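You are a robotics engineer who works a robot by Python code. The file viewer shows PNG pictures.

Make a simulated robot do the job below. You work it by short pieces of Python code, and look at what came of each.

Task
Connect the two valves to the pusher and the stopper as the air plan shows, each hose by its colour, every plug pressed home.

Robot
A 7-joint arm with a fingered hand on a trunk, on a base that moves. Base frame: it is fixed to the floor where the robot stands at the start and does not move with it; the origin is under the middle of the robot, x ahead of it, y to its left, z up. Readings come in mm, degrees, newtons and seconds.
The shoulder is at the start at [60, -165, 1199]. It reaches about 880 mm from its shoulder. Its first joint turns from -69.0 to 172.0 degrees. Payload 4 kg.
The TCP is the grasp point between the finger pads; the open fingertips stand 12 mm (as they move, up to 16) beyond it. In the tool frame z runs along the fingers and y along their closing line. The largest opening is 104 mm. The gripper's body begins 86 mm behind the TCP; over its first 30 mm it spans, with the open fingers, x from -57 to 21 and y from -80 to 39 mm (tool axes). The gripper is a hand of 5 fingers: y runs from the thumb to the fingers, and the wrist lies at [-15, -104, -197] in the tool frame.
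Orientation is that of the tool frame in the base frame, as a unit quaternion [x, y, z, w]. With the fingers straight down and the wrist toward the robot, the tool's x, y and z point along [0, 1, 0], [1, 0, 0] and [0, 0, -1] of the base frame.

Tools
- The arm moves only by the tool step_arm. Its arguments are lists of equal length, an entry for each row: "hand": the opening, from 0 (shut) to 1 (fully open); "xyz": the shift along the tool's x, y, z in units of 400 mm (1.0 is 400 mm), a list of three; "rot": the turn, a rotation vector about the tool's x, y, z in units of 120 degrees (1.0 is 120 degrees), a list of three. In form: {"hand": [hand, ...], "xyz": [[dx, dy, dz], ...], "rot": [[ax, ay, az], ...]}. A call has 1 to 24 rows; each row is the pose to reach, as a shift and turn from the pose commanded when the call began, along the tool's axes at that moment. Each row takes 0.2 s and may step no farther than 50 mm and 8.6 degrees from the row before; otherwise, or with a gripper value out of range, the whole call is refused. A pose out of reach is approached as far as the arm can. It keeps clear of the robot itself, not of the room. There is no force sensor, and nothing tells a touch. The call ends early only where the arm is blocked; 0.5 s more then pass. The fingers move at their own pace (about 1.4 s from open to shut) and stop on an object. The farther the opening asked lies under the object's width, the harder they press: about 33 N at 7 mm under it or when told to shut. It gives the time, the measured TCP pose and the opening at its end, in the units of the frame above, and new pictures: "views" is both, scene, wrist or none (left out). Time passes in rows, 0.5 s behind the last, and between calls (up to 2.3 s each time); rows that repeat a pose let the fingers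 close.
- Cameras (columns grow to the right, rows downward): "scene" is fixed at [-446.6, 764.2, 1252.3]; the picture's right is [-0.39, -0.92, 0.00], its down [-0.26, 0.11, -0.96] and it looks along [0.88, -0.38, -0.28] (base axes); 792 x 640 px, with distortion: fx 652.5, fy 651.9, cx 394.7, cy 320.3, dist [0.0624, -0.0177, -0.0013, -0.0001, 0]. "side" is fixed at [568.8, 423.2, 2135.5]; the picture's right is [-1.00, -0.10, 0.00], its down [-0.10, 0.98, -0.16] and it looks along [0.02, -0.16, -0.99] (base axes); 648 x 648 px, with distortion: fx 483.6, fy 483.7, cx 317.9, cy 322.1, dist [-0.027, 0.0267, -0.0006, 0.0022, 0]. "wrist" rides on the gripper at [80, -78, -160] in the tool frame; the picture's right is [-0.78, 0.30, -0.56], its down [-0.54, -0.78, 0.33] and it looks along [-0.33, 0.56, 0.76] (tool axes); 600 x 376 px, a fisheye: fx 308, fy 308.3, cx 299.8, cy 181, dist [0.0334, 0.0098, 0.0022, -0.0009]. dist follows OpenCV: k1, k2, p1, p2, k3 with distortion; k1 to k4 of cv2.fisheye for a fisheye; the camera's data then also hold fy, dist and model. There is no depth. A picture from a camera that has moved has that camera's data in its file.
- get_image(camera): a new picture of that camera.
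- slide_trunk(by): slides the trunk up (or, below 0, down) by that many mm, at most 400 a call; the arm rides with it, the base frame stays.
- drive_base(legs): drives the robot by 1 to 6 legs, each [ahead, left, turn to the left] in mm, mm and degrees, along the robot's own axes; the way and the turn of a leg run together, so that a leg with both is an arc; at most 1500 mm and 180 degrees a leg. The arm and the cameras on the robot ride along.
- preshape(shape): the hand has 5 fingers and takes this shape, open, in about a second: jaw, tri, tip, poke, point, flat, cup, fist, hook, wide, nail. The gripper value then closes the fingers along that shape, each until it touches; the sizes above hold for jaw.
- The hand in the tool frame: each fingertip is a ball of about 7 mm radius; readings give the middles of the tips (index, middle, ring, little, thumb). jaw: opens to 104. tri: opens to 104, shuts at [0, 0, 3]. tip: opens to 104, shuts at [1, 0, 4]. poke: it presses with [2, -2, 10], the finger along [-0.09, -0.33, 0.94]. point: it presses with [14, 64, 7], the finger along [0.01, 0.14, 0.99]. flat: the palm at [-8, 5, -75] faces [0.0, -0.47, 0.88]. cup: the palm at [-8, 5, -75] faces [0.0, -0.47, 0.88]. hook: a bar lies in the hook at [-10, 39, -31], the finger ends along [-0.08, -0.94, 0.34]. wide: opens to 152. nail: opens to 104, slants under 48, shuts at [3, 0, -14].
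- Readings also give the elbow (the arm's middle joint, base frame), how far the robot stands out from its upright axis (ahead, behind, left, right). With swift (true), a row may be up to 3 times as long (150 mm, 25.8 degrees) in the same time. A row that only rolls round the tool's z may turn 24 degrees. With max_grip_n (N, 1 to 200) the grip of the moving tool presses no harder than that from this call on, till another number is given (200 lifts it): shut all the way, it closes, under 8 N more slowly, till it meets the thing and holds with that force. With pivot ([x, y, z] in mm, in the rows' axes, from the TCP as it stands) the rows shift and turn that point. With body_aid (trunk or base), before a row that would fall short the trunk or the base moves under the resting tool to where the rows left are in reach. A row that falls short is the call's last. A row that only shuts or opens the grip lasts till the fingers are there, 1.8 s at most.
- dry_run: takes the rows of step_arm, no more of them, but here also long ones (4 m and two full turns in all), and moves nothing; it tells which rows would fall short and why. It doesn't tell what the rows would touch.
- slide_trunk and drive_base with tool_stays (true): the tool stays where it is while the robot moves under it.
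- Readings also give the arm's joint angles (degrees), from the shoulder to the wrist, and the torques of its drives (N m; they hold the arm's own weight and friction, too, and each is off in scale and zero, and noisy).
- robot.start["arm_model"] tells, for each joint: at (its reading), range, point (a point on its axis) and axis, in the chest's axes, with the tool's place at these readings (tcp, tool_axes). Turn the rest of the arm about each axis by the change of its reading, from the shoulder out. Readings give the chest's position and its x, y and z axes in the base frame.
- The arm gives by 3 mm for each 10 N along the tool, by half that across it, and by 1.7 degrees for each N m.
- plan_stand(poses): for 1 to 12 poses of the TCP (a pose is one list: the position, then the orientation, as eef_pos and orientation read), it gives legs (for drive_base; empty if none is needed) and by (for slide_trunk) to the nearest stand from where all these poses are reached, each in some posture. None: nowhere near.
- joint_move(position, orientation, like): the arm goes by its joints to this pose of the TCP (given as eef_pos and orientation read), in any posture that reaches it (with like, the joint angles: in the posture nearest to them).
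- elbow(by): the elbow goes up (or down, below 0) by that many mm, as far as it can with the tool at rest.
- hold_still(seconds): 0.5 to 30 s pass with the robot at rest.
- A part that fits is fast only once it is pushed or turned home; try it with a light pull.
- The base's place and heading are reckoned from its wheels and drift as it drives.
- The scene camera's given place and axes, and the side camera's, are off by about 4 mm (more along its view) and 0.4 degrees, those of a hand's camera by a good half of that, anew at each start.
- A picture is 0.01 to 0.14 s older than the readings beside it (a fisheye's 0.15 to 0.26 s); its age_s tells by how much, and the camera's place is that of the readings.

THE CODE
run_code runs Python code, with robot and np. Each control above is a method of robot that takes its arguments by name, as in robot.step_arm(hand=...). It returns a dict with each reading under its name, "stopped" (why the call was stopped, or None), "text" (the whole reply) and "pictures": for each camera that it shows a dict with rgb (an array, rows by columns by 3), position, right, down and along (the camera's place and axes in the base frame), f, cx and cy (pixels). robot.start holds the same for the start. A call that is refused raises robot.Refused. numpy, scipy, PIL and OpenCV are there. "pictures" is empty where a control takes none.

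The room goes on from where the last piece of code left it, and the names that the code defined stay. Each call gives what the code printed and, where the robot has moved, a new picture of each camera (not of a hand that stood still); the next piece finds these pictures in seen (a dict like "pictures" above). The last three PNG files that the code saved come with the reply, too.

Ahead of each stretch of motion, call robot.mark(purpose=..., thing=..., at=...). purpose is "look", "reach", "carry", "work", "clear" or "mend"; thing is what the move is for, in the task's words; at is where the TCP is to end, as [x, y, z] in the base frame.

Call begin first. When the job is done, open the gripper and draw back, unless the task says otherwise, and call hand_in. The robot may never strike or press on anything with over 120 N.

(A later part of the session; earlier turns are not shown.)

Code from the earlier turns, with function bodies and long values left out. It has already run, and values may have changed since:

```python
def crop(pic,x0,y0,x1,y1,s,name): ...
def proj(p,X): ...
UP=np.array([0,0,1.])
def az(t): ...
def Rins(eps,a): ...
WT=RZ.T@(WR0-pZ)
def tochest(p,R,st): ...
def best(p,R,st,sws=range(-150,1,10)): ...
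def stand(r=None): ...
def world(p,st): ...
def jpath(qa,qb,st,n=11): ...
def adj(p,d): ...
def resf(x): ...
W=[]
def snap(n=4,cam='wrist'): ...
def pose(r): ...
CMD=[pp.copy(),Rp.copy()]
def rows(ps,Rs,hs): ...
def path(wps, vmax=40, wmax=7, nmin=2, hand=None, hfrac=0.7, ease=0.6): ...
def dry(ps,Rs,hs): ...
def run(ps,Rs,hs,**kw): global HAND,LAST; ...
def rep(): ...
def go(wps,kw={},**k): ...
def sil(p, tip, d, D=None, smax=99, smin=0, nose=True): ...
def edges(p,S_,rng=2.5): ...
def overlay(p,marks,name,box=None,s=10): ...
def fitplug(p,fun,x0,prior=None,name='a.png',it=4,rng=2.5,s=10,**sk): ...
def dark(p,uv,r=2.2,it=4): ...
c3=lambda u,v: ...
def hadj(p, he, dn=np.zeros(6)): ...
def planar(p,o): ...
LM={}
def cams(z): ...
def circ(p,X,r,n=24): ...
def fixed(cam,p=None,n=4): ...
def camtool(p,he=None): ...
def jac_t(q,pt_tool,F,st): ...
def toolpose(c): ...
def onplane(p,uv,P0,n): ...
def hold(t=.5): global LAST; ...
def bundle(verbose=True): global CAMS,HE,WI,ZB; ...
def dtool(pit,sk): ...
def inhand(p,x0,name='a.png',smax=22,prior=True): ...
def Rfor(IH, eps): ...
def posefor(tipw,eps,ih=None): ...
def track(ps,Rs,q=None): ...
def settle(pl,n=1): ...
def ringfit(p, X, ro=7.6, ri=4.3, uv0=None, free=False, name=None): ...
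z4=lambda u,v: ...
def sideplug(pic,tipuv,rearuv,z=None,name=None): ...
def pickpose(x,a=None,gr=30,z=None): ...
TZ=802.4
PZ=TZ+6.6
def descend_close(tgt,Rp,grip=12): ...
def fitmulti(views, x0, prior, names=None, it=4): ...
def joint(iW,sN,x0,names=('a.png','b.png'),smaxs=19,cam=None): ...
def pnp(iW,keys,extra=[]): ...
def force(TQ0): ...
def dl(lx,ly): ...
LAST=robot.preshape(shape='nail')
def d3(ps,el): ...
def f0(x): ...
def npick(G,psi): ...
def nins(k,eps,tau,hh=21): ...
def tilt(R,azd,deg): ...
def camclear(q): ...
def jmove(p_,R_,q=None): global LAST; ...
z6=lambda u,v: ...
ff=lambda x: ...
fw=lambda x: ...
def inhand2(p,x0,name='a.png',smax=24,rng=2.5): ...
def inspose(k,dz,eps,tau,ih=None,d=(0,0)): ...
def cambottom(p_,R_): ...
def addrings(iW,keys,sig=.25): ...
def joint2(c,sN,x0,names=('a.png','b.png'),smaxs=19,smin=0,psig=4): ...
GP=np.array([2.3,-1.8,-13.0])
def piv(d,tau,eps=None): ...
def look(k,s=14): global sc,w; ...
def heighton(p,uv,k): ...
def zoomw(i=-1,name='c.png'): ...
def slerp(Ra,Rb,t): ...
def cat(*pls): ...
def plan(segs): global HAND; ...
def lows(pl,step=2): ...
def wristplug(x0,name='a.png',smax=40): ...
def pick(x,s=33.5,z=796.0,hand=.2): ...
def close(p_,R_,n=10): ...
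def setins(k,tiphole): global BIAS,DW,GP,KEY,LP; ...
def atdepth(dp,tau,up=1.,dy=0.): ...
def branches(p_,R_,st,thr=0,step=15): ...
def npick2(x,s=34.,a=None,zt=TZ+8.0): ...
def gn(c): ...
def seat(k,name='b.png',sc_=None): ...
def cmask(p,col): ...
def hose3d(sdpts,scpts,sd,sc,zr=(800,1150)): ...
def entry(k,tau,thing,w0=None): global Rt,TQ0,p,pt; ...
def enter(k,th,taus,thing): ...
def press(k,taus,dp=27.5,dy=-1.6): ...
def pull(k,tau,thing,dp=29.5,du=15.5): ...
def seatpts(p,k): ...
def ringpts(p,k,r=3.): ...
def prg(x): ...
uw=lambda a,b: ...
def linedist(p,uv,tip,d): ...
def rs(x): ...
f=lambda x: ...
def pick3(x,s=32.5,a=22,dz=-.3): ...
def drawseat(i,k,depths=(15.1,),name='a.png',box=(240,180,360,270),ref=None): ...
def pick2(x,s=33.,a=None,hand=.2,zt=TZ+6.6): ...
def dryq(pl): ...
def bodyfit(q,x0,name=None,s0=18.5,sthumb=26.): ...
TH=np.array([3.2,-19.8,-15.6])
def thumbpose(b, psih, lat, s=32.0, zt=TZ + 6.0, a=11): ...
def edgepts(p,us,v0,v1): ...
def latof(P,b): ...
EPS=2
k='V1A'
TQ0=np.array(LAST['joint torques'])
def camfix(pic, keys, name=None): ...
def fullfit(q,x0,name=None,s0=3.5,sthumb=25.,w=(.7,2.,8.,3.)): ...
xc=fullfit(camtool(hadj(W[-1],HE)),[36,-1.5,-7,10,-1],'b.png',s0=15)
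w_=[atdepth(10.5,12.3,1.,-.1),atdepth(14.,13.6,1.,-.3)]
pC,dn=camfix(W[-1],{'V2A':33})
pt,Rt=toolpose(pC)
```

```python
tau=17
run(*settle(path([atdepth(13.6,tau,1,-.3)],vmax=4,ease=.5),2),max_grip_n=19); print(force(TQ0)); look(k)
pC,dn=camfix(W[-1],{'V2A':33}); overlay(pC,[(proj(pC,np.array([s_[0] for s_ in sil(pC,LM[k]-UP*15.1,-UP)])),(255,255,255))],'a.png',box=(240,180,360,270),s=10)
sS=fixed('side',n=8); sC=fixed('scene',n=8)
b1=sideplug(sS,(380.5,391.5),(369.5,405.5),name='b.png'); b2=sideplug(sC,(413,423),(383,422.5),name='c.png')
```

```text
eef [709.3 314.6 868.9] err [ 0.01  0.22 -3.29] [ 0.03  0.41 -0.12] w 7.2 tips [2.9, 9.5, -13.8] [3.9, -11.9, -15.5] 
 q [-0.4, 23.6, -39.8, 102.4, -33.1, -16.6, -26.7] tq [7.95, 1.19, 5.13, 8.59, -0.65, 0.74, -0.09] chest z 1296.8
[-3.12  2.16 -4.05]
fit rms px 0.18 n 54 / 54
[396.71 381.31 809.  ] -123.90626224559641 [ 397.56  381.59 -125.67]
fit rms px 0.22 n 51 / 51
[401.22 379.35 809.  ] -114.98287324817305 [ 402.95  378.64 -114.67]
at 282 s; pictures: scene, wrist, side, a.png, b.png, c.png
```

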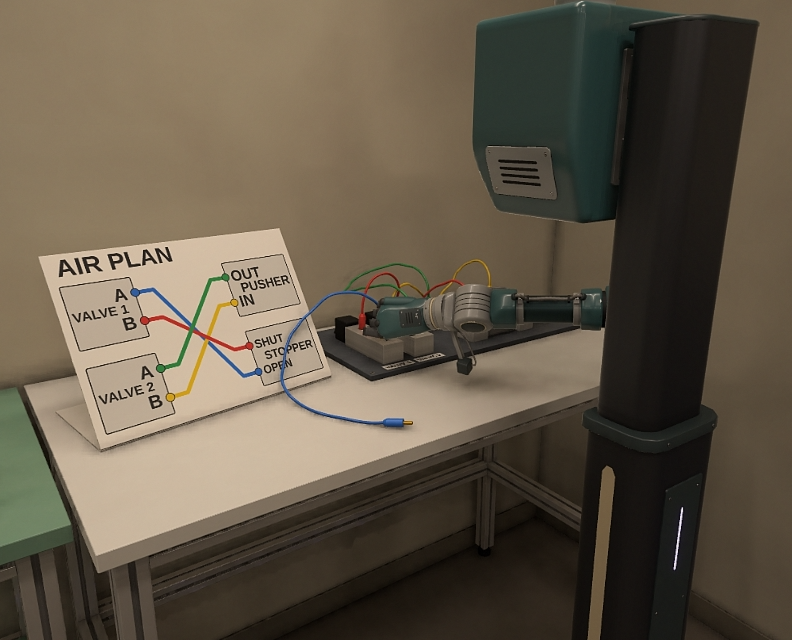

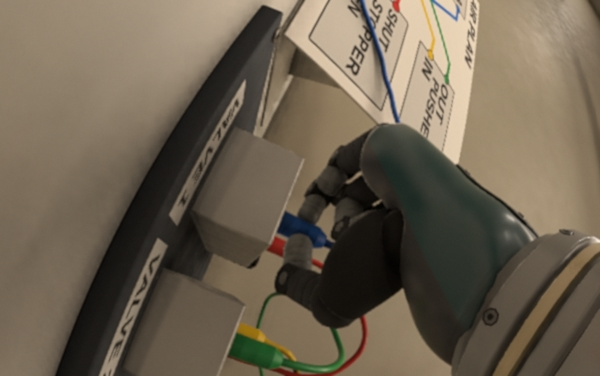

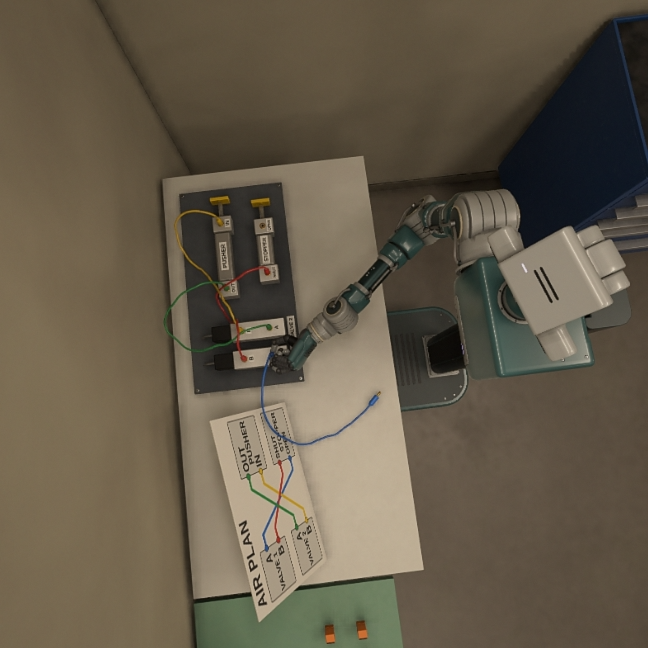

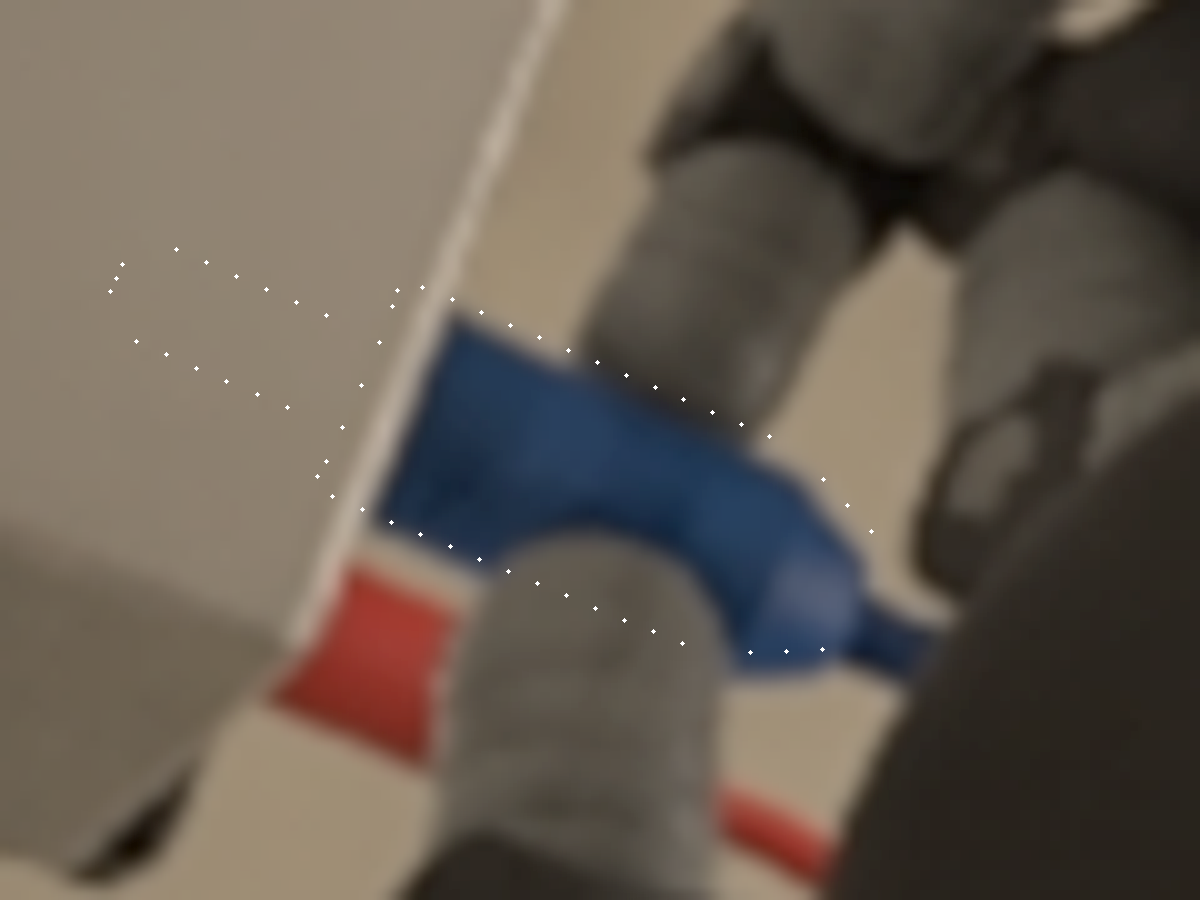

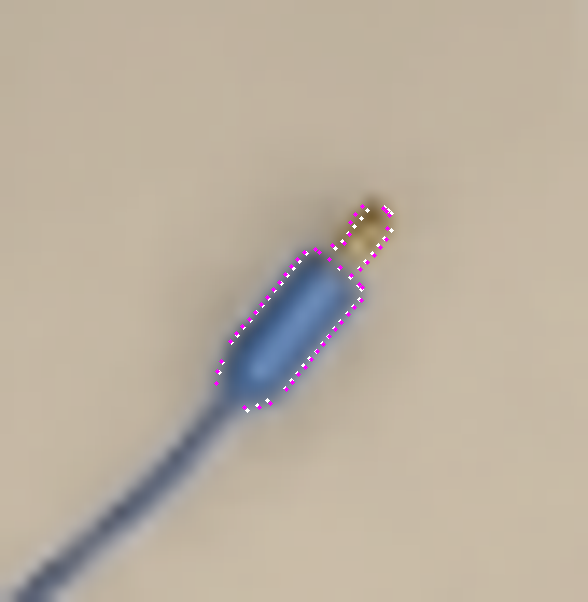

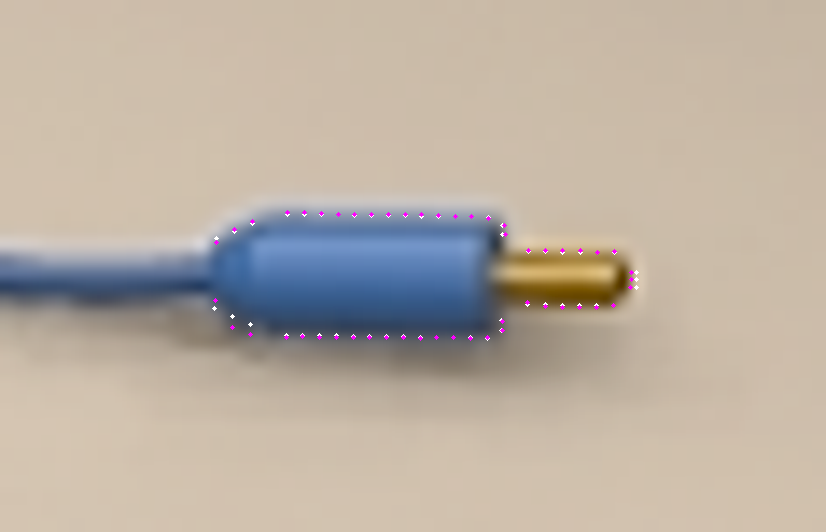

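```python
bL=np.array([398.5,380.8,-125.]); pG,Rg=npick2(bL,33,zt=TZ+6); print(pG); branches(pG,Rg,stand(),thr=8)
p0=CMD[0]+[0,0,-1.5]; R0=CMD[1].copy(); e=az(EPS); p1=p0-45*e+[0,0,26]; R1=Rins(EPS,25)
segs=[([(p0,R0)],dict(nmin=2,hand=.22,hfrac=.5)),([(p1,R1)],dict(vmax=20,ease=.5))]
seg2=([(np.array([590,330,915.]),Rins(10,50)),(np.array([480,378,905.]),Rins(33,84)),(pG+[0,0,42],Rg)],dict(vmax=40,wmax=7,hand=.2))
pl=plan(segs+[seg2]); print(len(pl[0])); print(dry(*tuple(a[-24:] for a in pl))); lows(pl)
print([(p_+R_@WT).round().tolist() for p_,R_ in list(zip(pl[0],pl[1]))[::2]])
```

```text
[416.85 407.88 793.79]
L 507
   -120 [  79.   -5. -137.   87.  139.  -30.  -78.] 10.1
   -120 [  79.   -5. -137.   87.  -41.   30.  102.] 10.1
   -105 [  71.    2. -126.   87.  118.  -38.  -66.] 21.0
   -105 [  71.    2. -126.   87.  -62.   38.  114.] 21.0
   -90 [  63.    7. -114.   87.  104.  -48.  -61.] 29.6
   -90 [  63.    7. -114.   87.  -76.   48.  119.] 29.6
   -75 [  53.   10. -102.   87.   92.  -58.  -59.] 32.7
   -75 [  53.   10. -102.   87.  -88.   58.  121.] 32.7
   -60 [ 43.  11. -89.  87.  82. -69. -60.] 33.6
   -60 [ 43.  11. -89.  87. -98.  69. 120.] 33.6
   -45 [ 33.   9. -76.  87.  72. -79. -62.] 32.2
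   -45 [  33.    9.  -76.   87. -108.   79.  118.] 32.2
   -30 [ 23.   6. -63.  87.  61. -89. -67.] 25.9
   -30 [  23.    6.  -63.   87. -119.   89.  113.] 25.9
   -15 [ 15.   0. -52.  87.  50. -98. -73.] 17.1
   -15 [  15.    0.  -52.   87. -130.   98.  107.] 17.1
   0 [   8.   -7.  -41.   87.   38. -105.  -80.] 9.7
   0 [   8.   -7.  -41.   87. -142.  105.  100.] 9.7
20
every row is in reach
fingertips at the last pose, as now bent (base frame): [[409.0, 413.0, 850.0], [430.0, 422.0, 892.0], [442.0, 436.0, 896.0], [451.0, 445.0, 897.0], [427.0, 400.0, 851.0]]
tcp [709. 314. 871.] low [662. 245. 861.] cam [536. 230. 841.] 822
tcp [678. 313. 889.] low [629. 244. 884.] cam [502. 229. 877.] 860
tcp [655. 314. 900.] low [648. 339. 900.] cam [480. 227. 905.] 889
tcp [626. 320. 910.] low [617. 345. 910.] cam [460. 224. 945.] 930
tcp [587. 331. 915.] low [577. 355. 917.] cam [441. 224. 989.] 976
tcp [543. 348. 913.] low [530. 370. 916.] cam [ 434.  230. 1025.] 1014
tcp [499. 369. 908.] low [483. 389. 912.] cam [ 437.  249. 1049.] 1038
tcp [462. 386. 895.] low [443. 404. 900.] cam [ 445.  275. 1054.] 1043
tcp [434. 400. 862.] low [413. 414. 867.] cam [ 450.  303. 1031.] 1020
tcp [417. 408. 836.] low [436. 392. 841.] cam [ 453.  324. 1008.] 997
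[[529.0, 204.0, 943.0], [519.0, 203.0, 958.0], [496.0, 202.0, 994.0], [492.0, 201.0, 1024.0], [492.0, 204.0, 1062.0], [501.0, 217.0, 1091.0], [515.0, 248.0, 1105.0], [532.0, 288.0, 1103.0], [535.0, 338.0, 1077.0], [534.0, 378.0, 1040.0]]
at 282 s; pictures: scene, wrist, side
```

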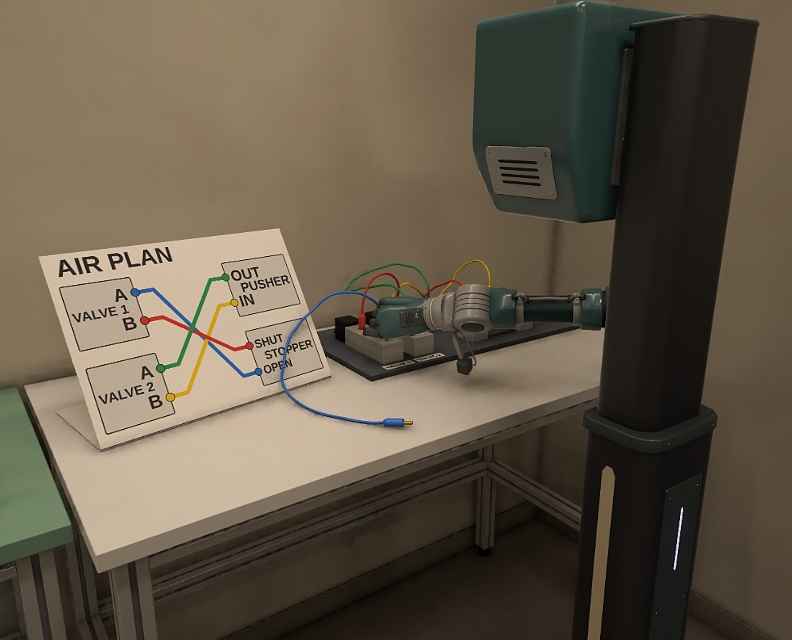

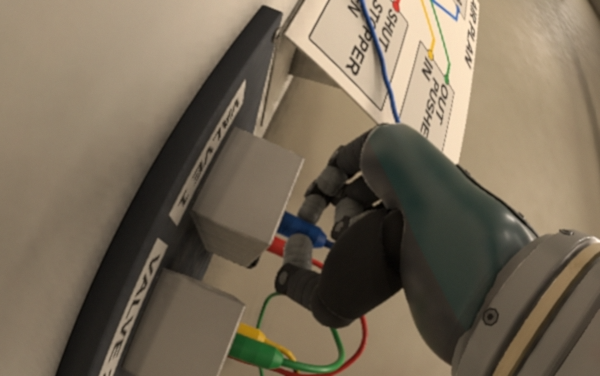

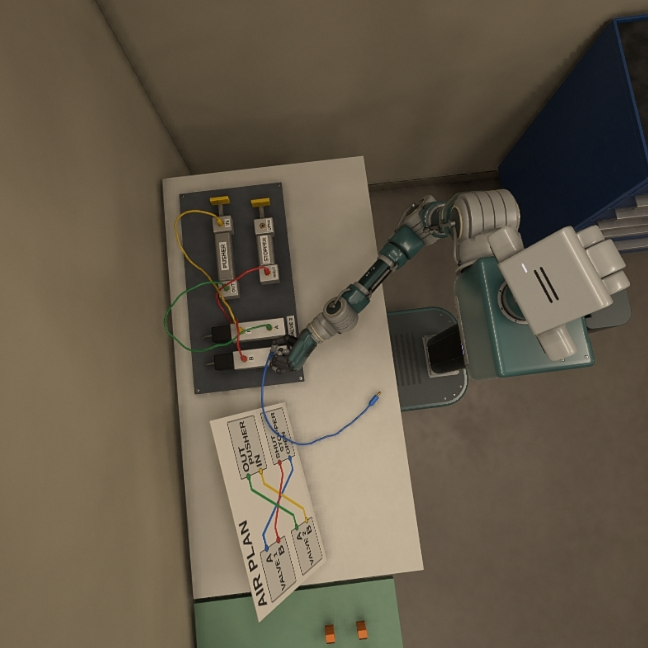

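```python
robot.mark(purpose='clear',thing='blue plug in valve 1 A',at=p1.round().tolist())
run(*plan(segs))
sS=fixed('side',n=3); b3=fitplug(sS,lambda x:(np.array([x[0],x[1],PZ]),az(x[2])),b1,name='c.png',rng=1.5,s=14); print(b3)
im=sS['rgb'].astype(int); ub=np.ravel(proj(sS,np.r_[b3[:2],PZ]-az(b3[2])*28)).round().astype(int); col=im[ub[1],ub[0]]; print(col)
if np.abs(b3-b1).max()<5 and col[2]>col[0]+25:
    robot.mark(purpose='reach',thing='blue hose, free plug',at=pG.round().tolist())
    run(*settle(path(*seg2[:1],**seg2[1]),1),max_grip_n=10)
    seat('V1A'); w=snap(); x=wristplug(bL)
```

```text
eef [665.8 311.9 896.5] err [ 1.48 -0.91 -0.19] [-0.09  0.16 -0.15] w 23.8 tips [1.6, 18.6, -14.6] [3.1, -19.3, -15.0] 
 q [1.9, 31.2, -47.5, 115.1, -22.2, -31.4, -26.5] tq [6.7, 2.55, 3.5, 7.08, -0.25, 0.66, 0.0] chest z 1298.5
fit rms px 0.19 n 54 / 54
[ 397.33  381.51 -125.92]
[ 80 113 164]
eef [417.6 406.3 835.2] err [ 0.75 -1.58 -0.59] [-0.19  0.16 -0.07] w 20.9 tips [2.2, 17.5, -14.0] [3.1, -19.3, -15.0] 
 q [35.9, 10.8, -76.0, 93.6, 74.2, -81.4, -56.7] tq [10.75, -3.16, 5.13, 5.86, 0.68, 0.27, 0.01] chest z 1298.6
fit rms px 0.28 n 44 / 45
[ 398.5  380.8 -125. ] -> [ 396.2   380.52 -126.29]
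at 288 s; pictures: scene, wrist, side, c.png, b.png, a.png
```

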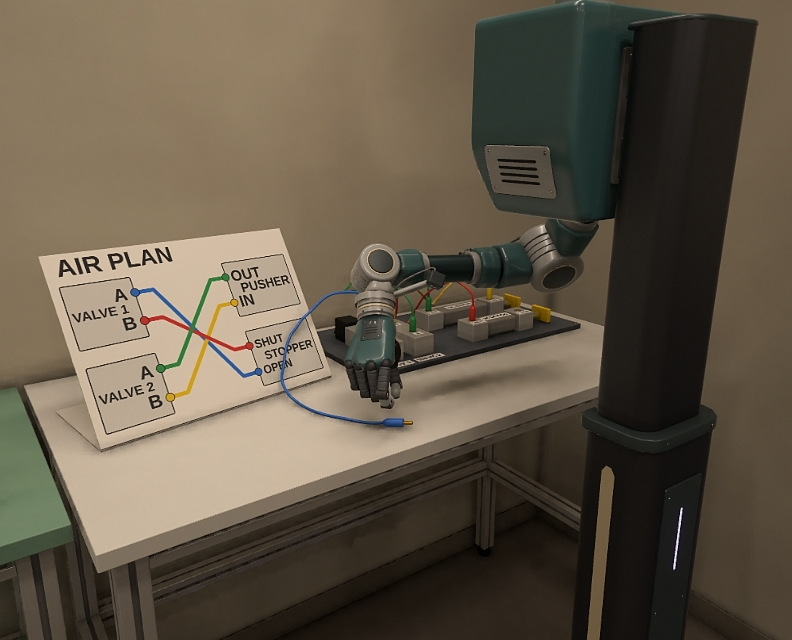

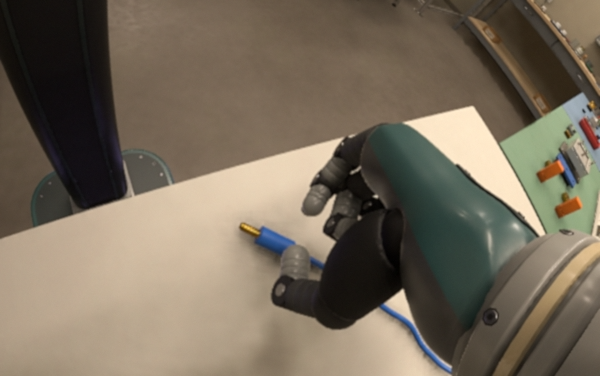

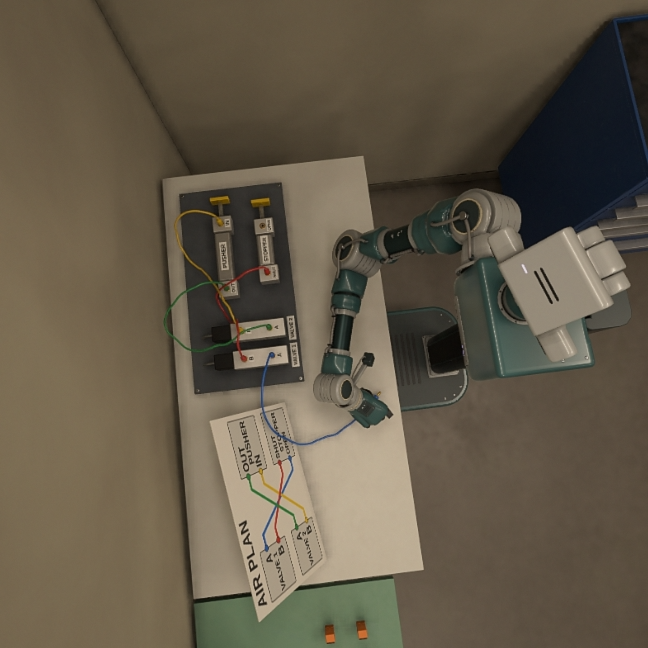

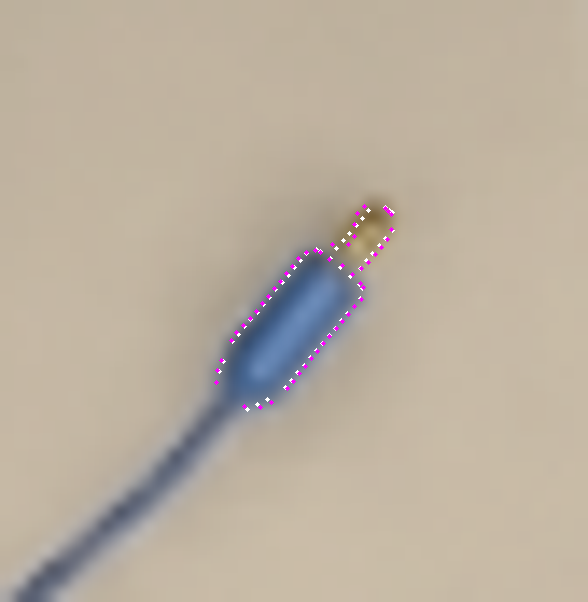

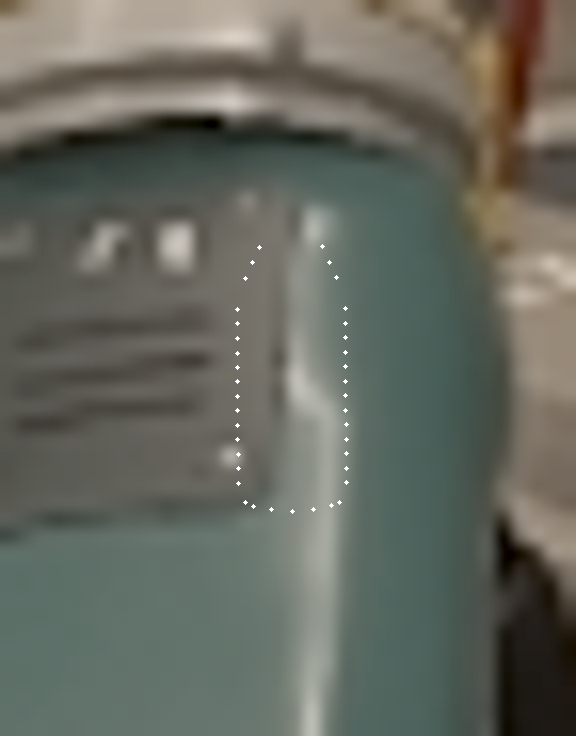

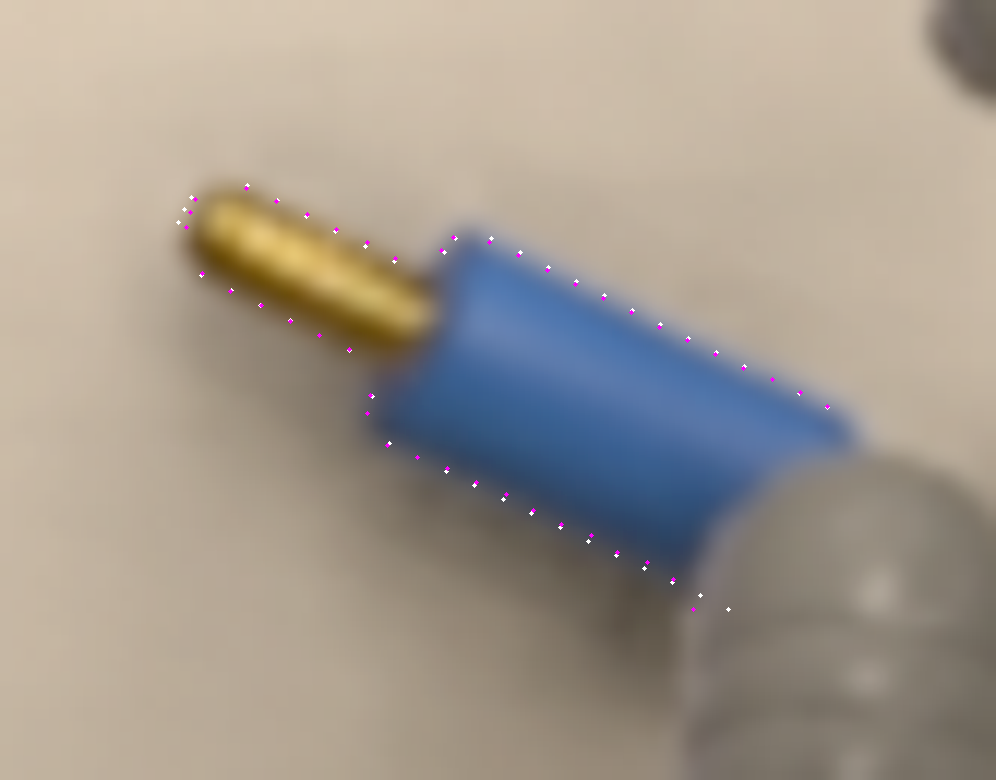

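```python
pt,Rt=toolpose(hadj(W[-1],HE)); o=(pt-CMD[0])*.5; print(o)
x2=x.copy(); x2[:2]-=o[:2]
pk,Rk=pick2(x2,zt=TZ+5.6); TQ1=np.array(LAST['joint torques'])
w=snap(); pW=hadj(w,HE); pt,Rt=toolpose(pW); xx=wristplug(x,smax=26)
print('thumb lat,s',latof(pt+Rt@TH,xx),'index',latof(pt+Rt@np.array([2.7,18.1,-13]),xx),pt-CMD[0]); crop(w,220,160,380,300,6,'c.png')
```

```text
[-0.1  -1.09 -0.1 ]
eef [415.5 408.7 794.5] err [0.25 0.43 1.11] [-0.3  -0.09  0.06] w 20.9 tips [2.2, 17.5, -14.0] [3.1, -19.3, -15.0] 
 q [33.5, 9.9, -77.3, 87.5, 72.1, -77.6, -60.8] tq [10.91, -3.52, 4.93, 6.06, 0.7, 0.2, -0.02] chest z 1298.6
force [ 0.08  0.18 -0.36]
fit rms px 0.67 n 26 / 31
[ 396.2   380.52 -126.29] -> [ 396.06  381.8  -135.13]
thumb lat,s (15.198590192017175, 34.491996836409655) index (-22.223345727625738, 28.507653128380074) [ 0.06 -1.16  1.5 ]
at 289 s; pictures: scene, wrist, side, a.png, c.png
```

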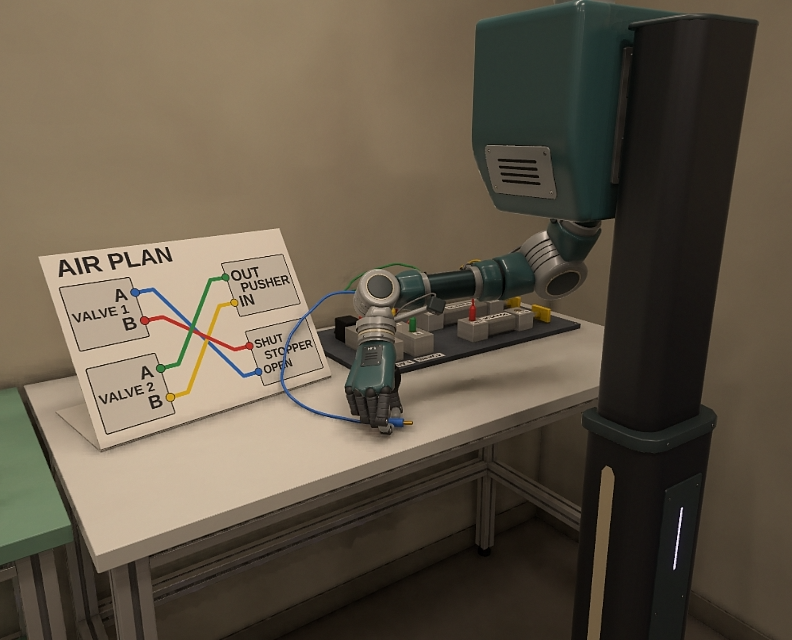

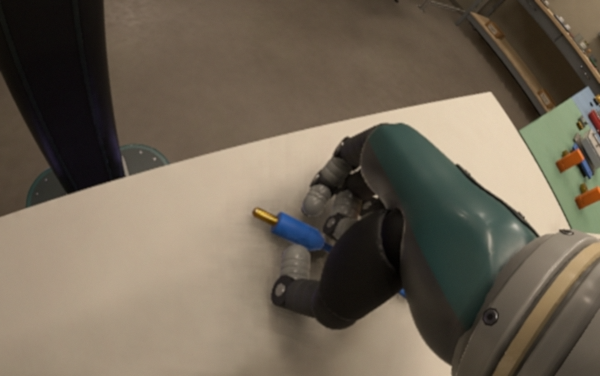

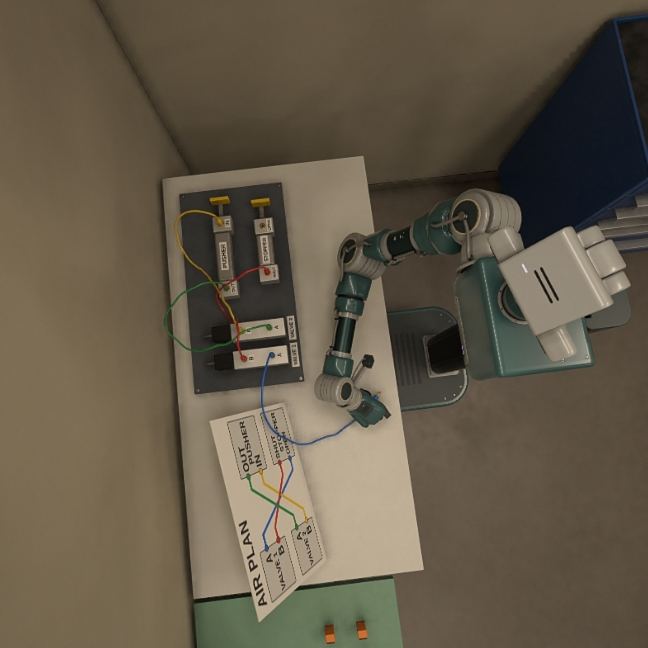

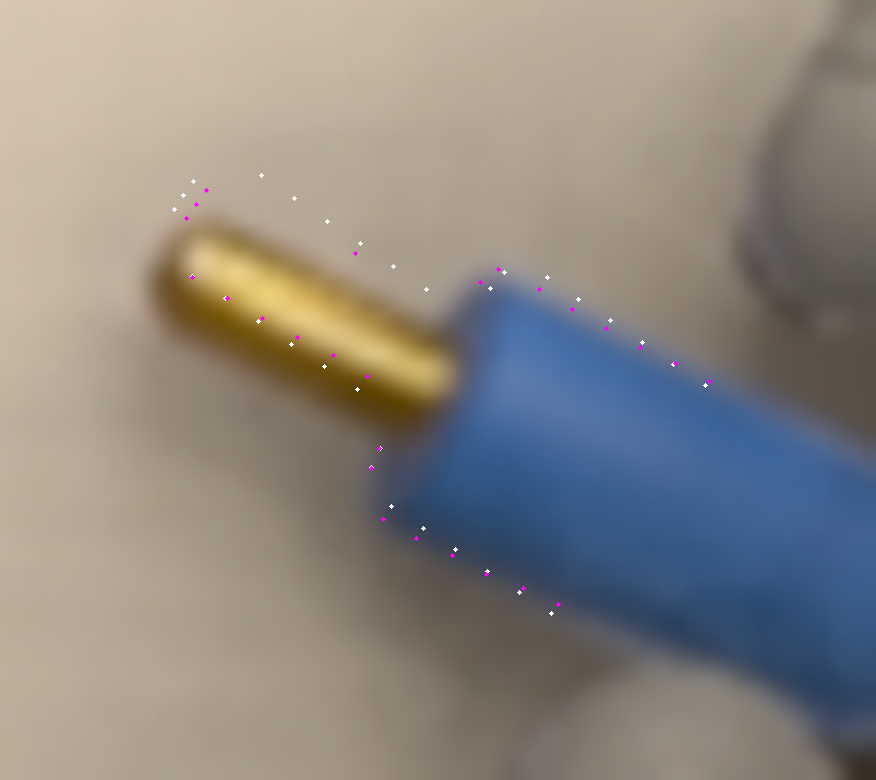

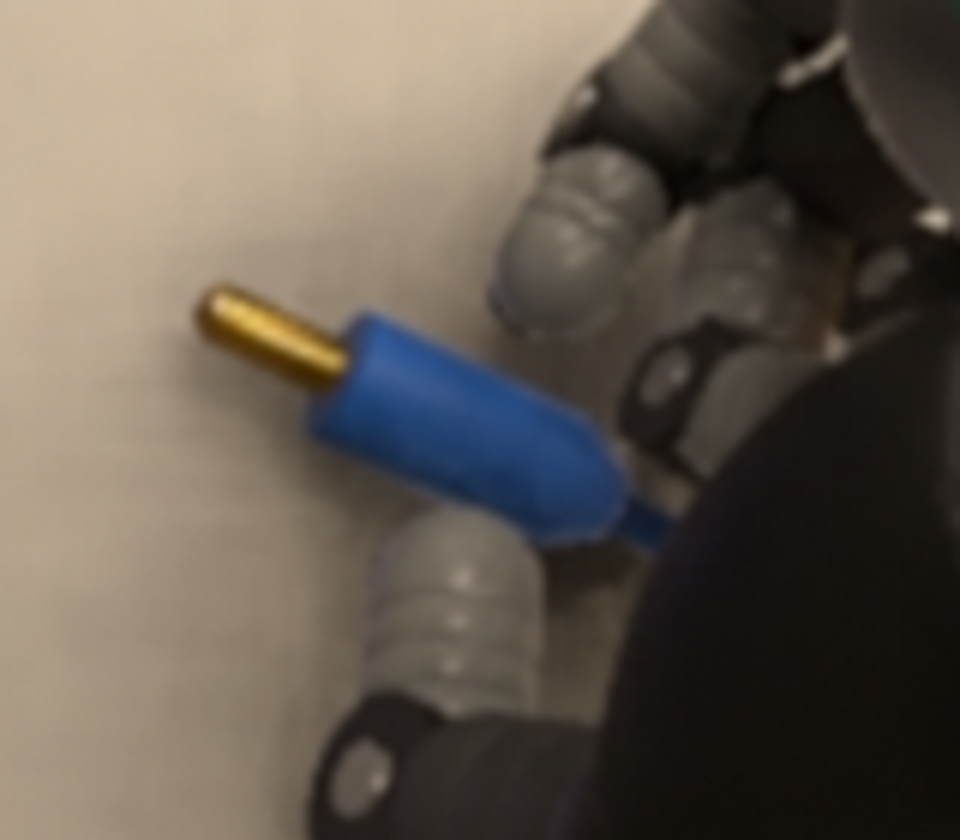

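```python
xx=sideplug(pW,(252.5,210),(323.5,244.5),name='a.png')
print('thumb lat,s',latof(pt+Rt@TH,xx),'index',latof(pt+Rt@np.array([2.7,18.1,-13]),xx))
sN=fixed('scene',n=8)
fw_=lambda v:(np.array([v[0],v[1],v[2]]),d3(v[3],v[4]))
v,sd_=fitmulti([(pW,fw_,dict(smax=50),2.,.4),(sN,lambda v:(fw_(v)[0]+v[5]*sN['right']+v[6]*sN['down'],fw_(v)[1]),dict(smax=24),1.6,.3)],[xx[0],xx[1],PZ+1,xx[2],0,0,0],lambda v:np.r_[v[5]/1.5,v[6]/1.5,((fw_(v)[0]-fw_(v)[1]*38)[2]-PZ)/1.],('b.png','c.png'))
tp,dd=fw_(v); print(v,sd_,dd); print('in the tool frame',Rt.T@(tp-pt),Rt.T@dd,'s at the tips',((Rt.T@(tp-pt))[0]-2.8)/(Rt.T@dd)[0])
```

```text
fit rms px 0.45 n 50 / 51
[398.95 379.63 809.  ] -126.15106224811178 [ 398.84  379.49 -125.65]
thumb lat,s (17.07358913396531, 31.772153274662486) index (-20.822879427107488, 32.03922665280955)
[ 399.13  379.74  809.24 -124.21    3.11   -1.44   -1.04] [0.46 0.56 1.46 0.54 1.05 0.41 1.5 ] [-0.56 -0.83  0.05]
in the tool frame [33.82 -3.04 -7.96] [ 0.99 -0.03  0.14] s at the tips 31.346827294526598
at 289 s; pictures: a.png, b.png, c.png
```

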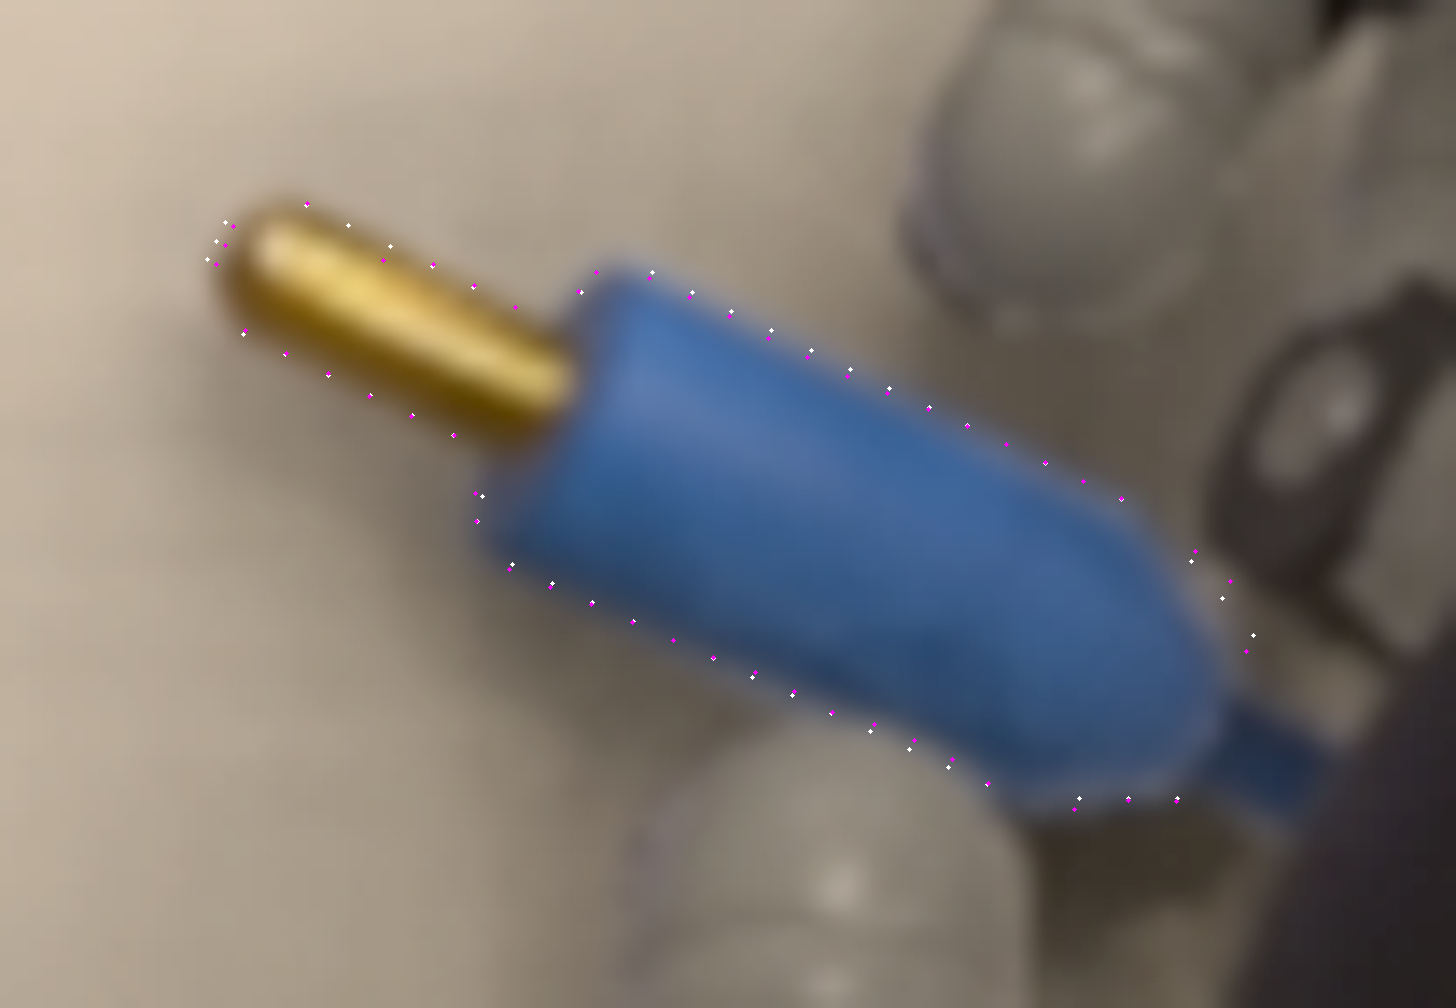

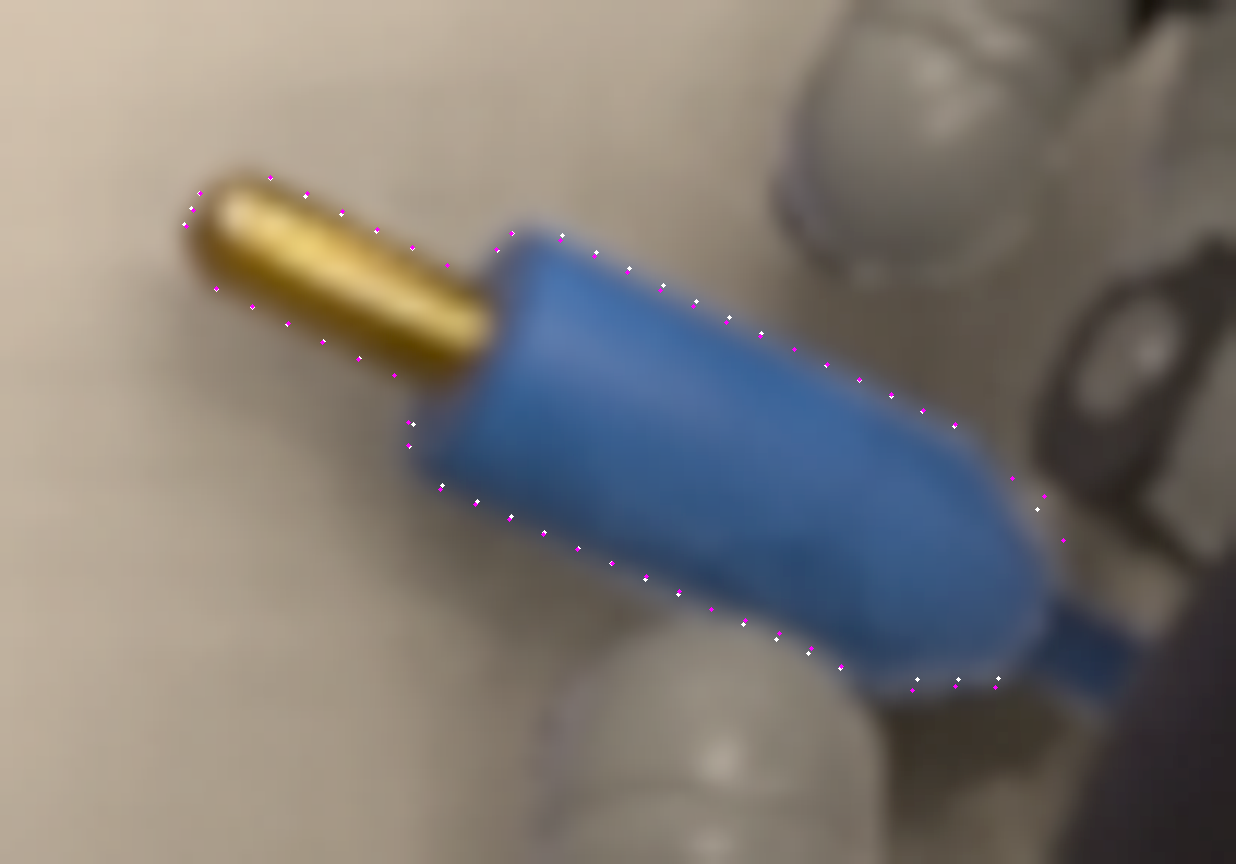

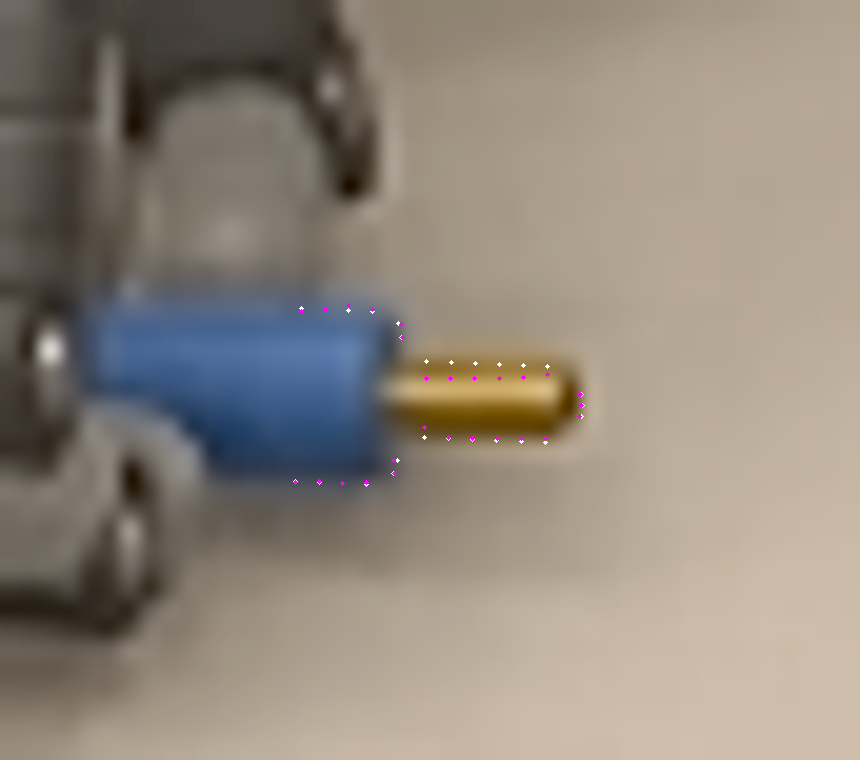

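```python
d=-az(xx[2])*1.2-CMD[1][:,1]*1.0-UP*1.9
run(*cat(path([(CMD[0]+d,CMD[1])],nmin=2))); print(force(TQ1))
close(CMD[0]+[0,0,.3],CMD[1].copy()); w=snap(); crop(w,220,160,380,300,6,'c.png'); print(force(TQ1))
IH=fullfit(camtool(hadj(W[-1],HE)),[35,-1.3,-8,10,0],'a.png',s0=0)
```

```text
eef [417.3 408.3 792.7] err [ 0.54 -0.35  1.21] [-0.25 -0.19  0.07] w 21.3 tips [2.2, 17.5, -14.0] [3.0, -18.1, -14.5] 
 q [33.5, 9.8, -77.2, 87.1, 72.2, -77.5, -61.2] tq [11.07, -2.7, 4.74, 4.8, 0.44, 0.21, -0.07] chest z 1298.6
[-0.55  0.11  2.13]
eef [417.8 409.6 793.5] err [1.04 0.95 2.31] [-0.25 -0.19  0.07] w 10.2 tips [2.9, 10.8, -14.5] [2.9, -13.2, -16.4] 
 q [33.5, 9.8, -77.2, 87.0, 72.2, -77.4, -61.3] tq [10.78, -3.4, 4.51, 5.46, 0.59, -0.06, 0.0] chest z 1298.6
[0.08 1.   0.82]
in hand [ 35.63  -7.54 -18.06  -2.82 -12.78] +- [0.71 1.35 2.65 2.56 1.08] at tips [  2.8   -0.08 -16.45]
at 291 s; pictures: scene, wrist, side, c.png, a.png
```

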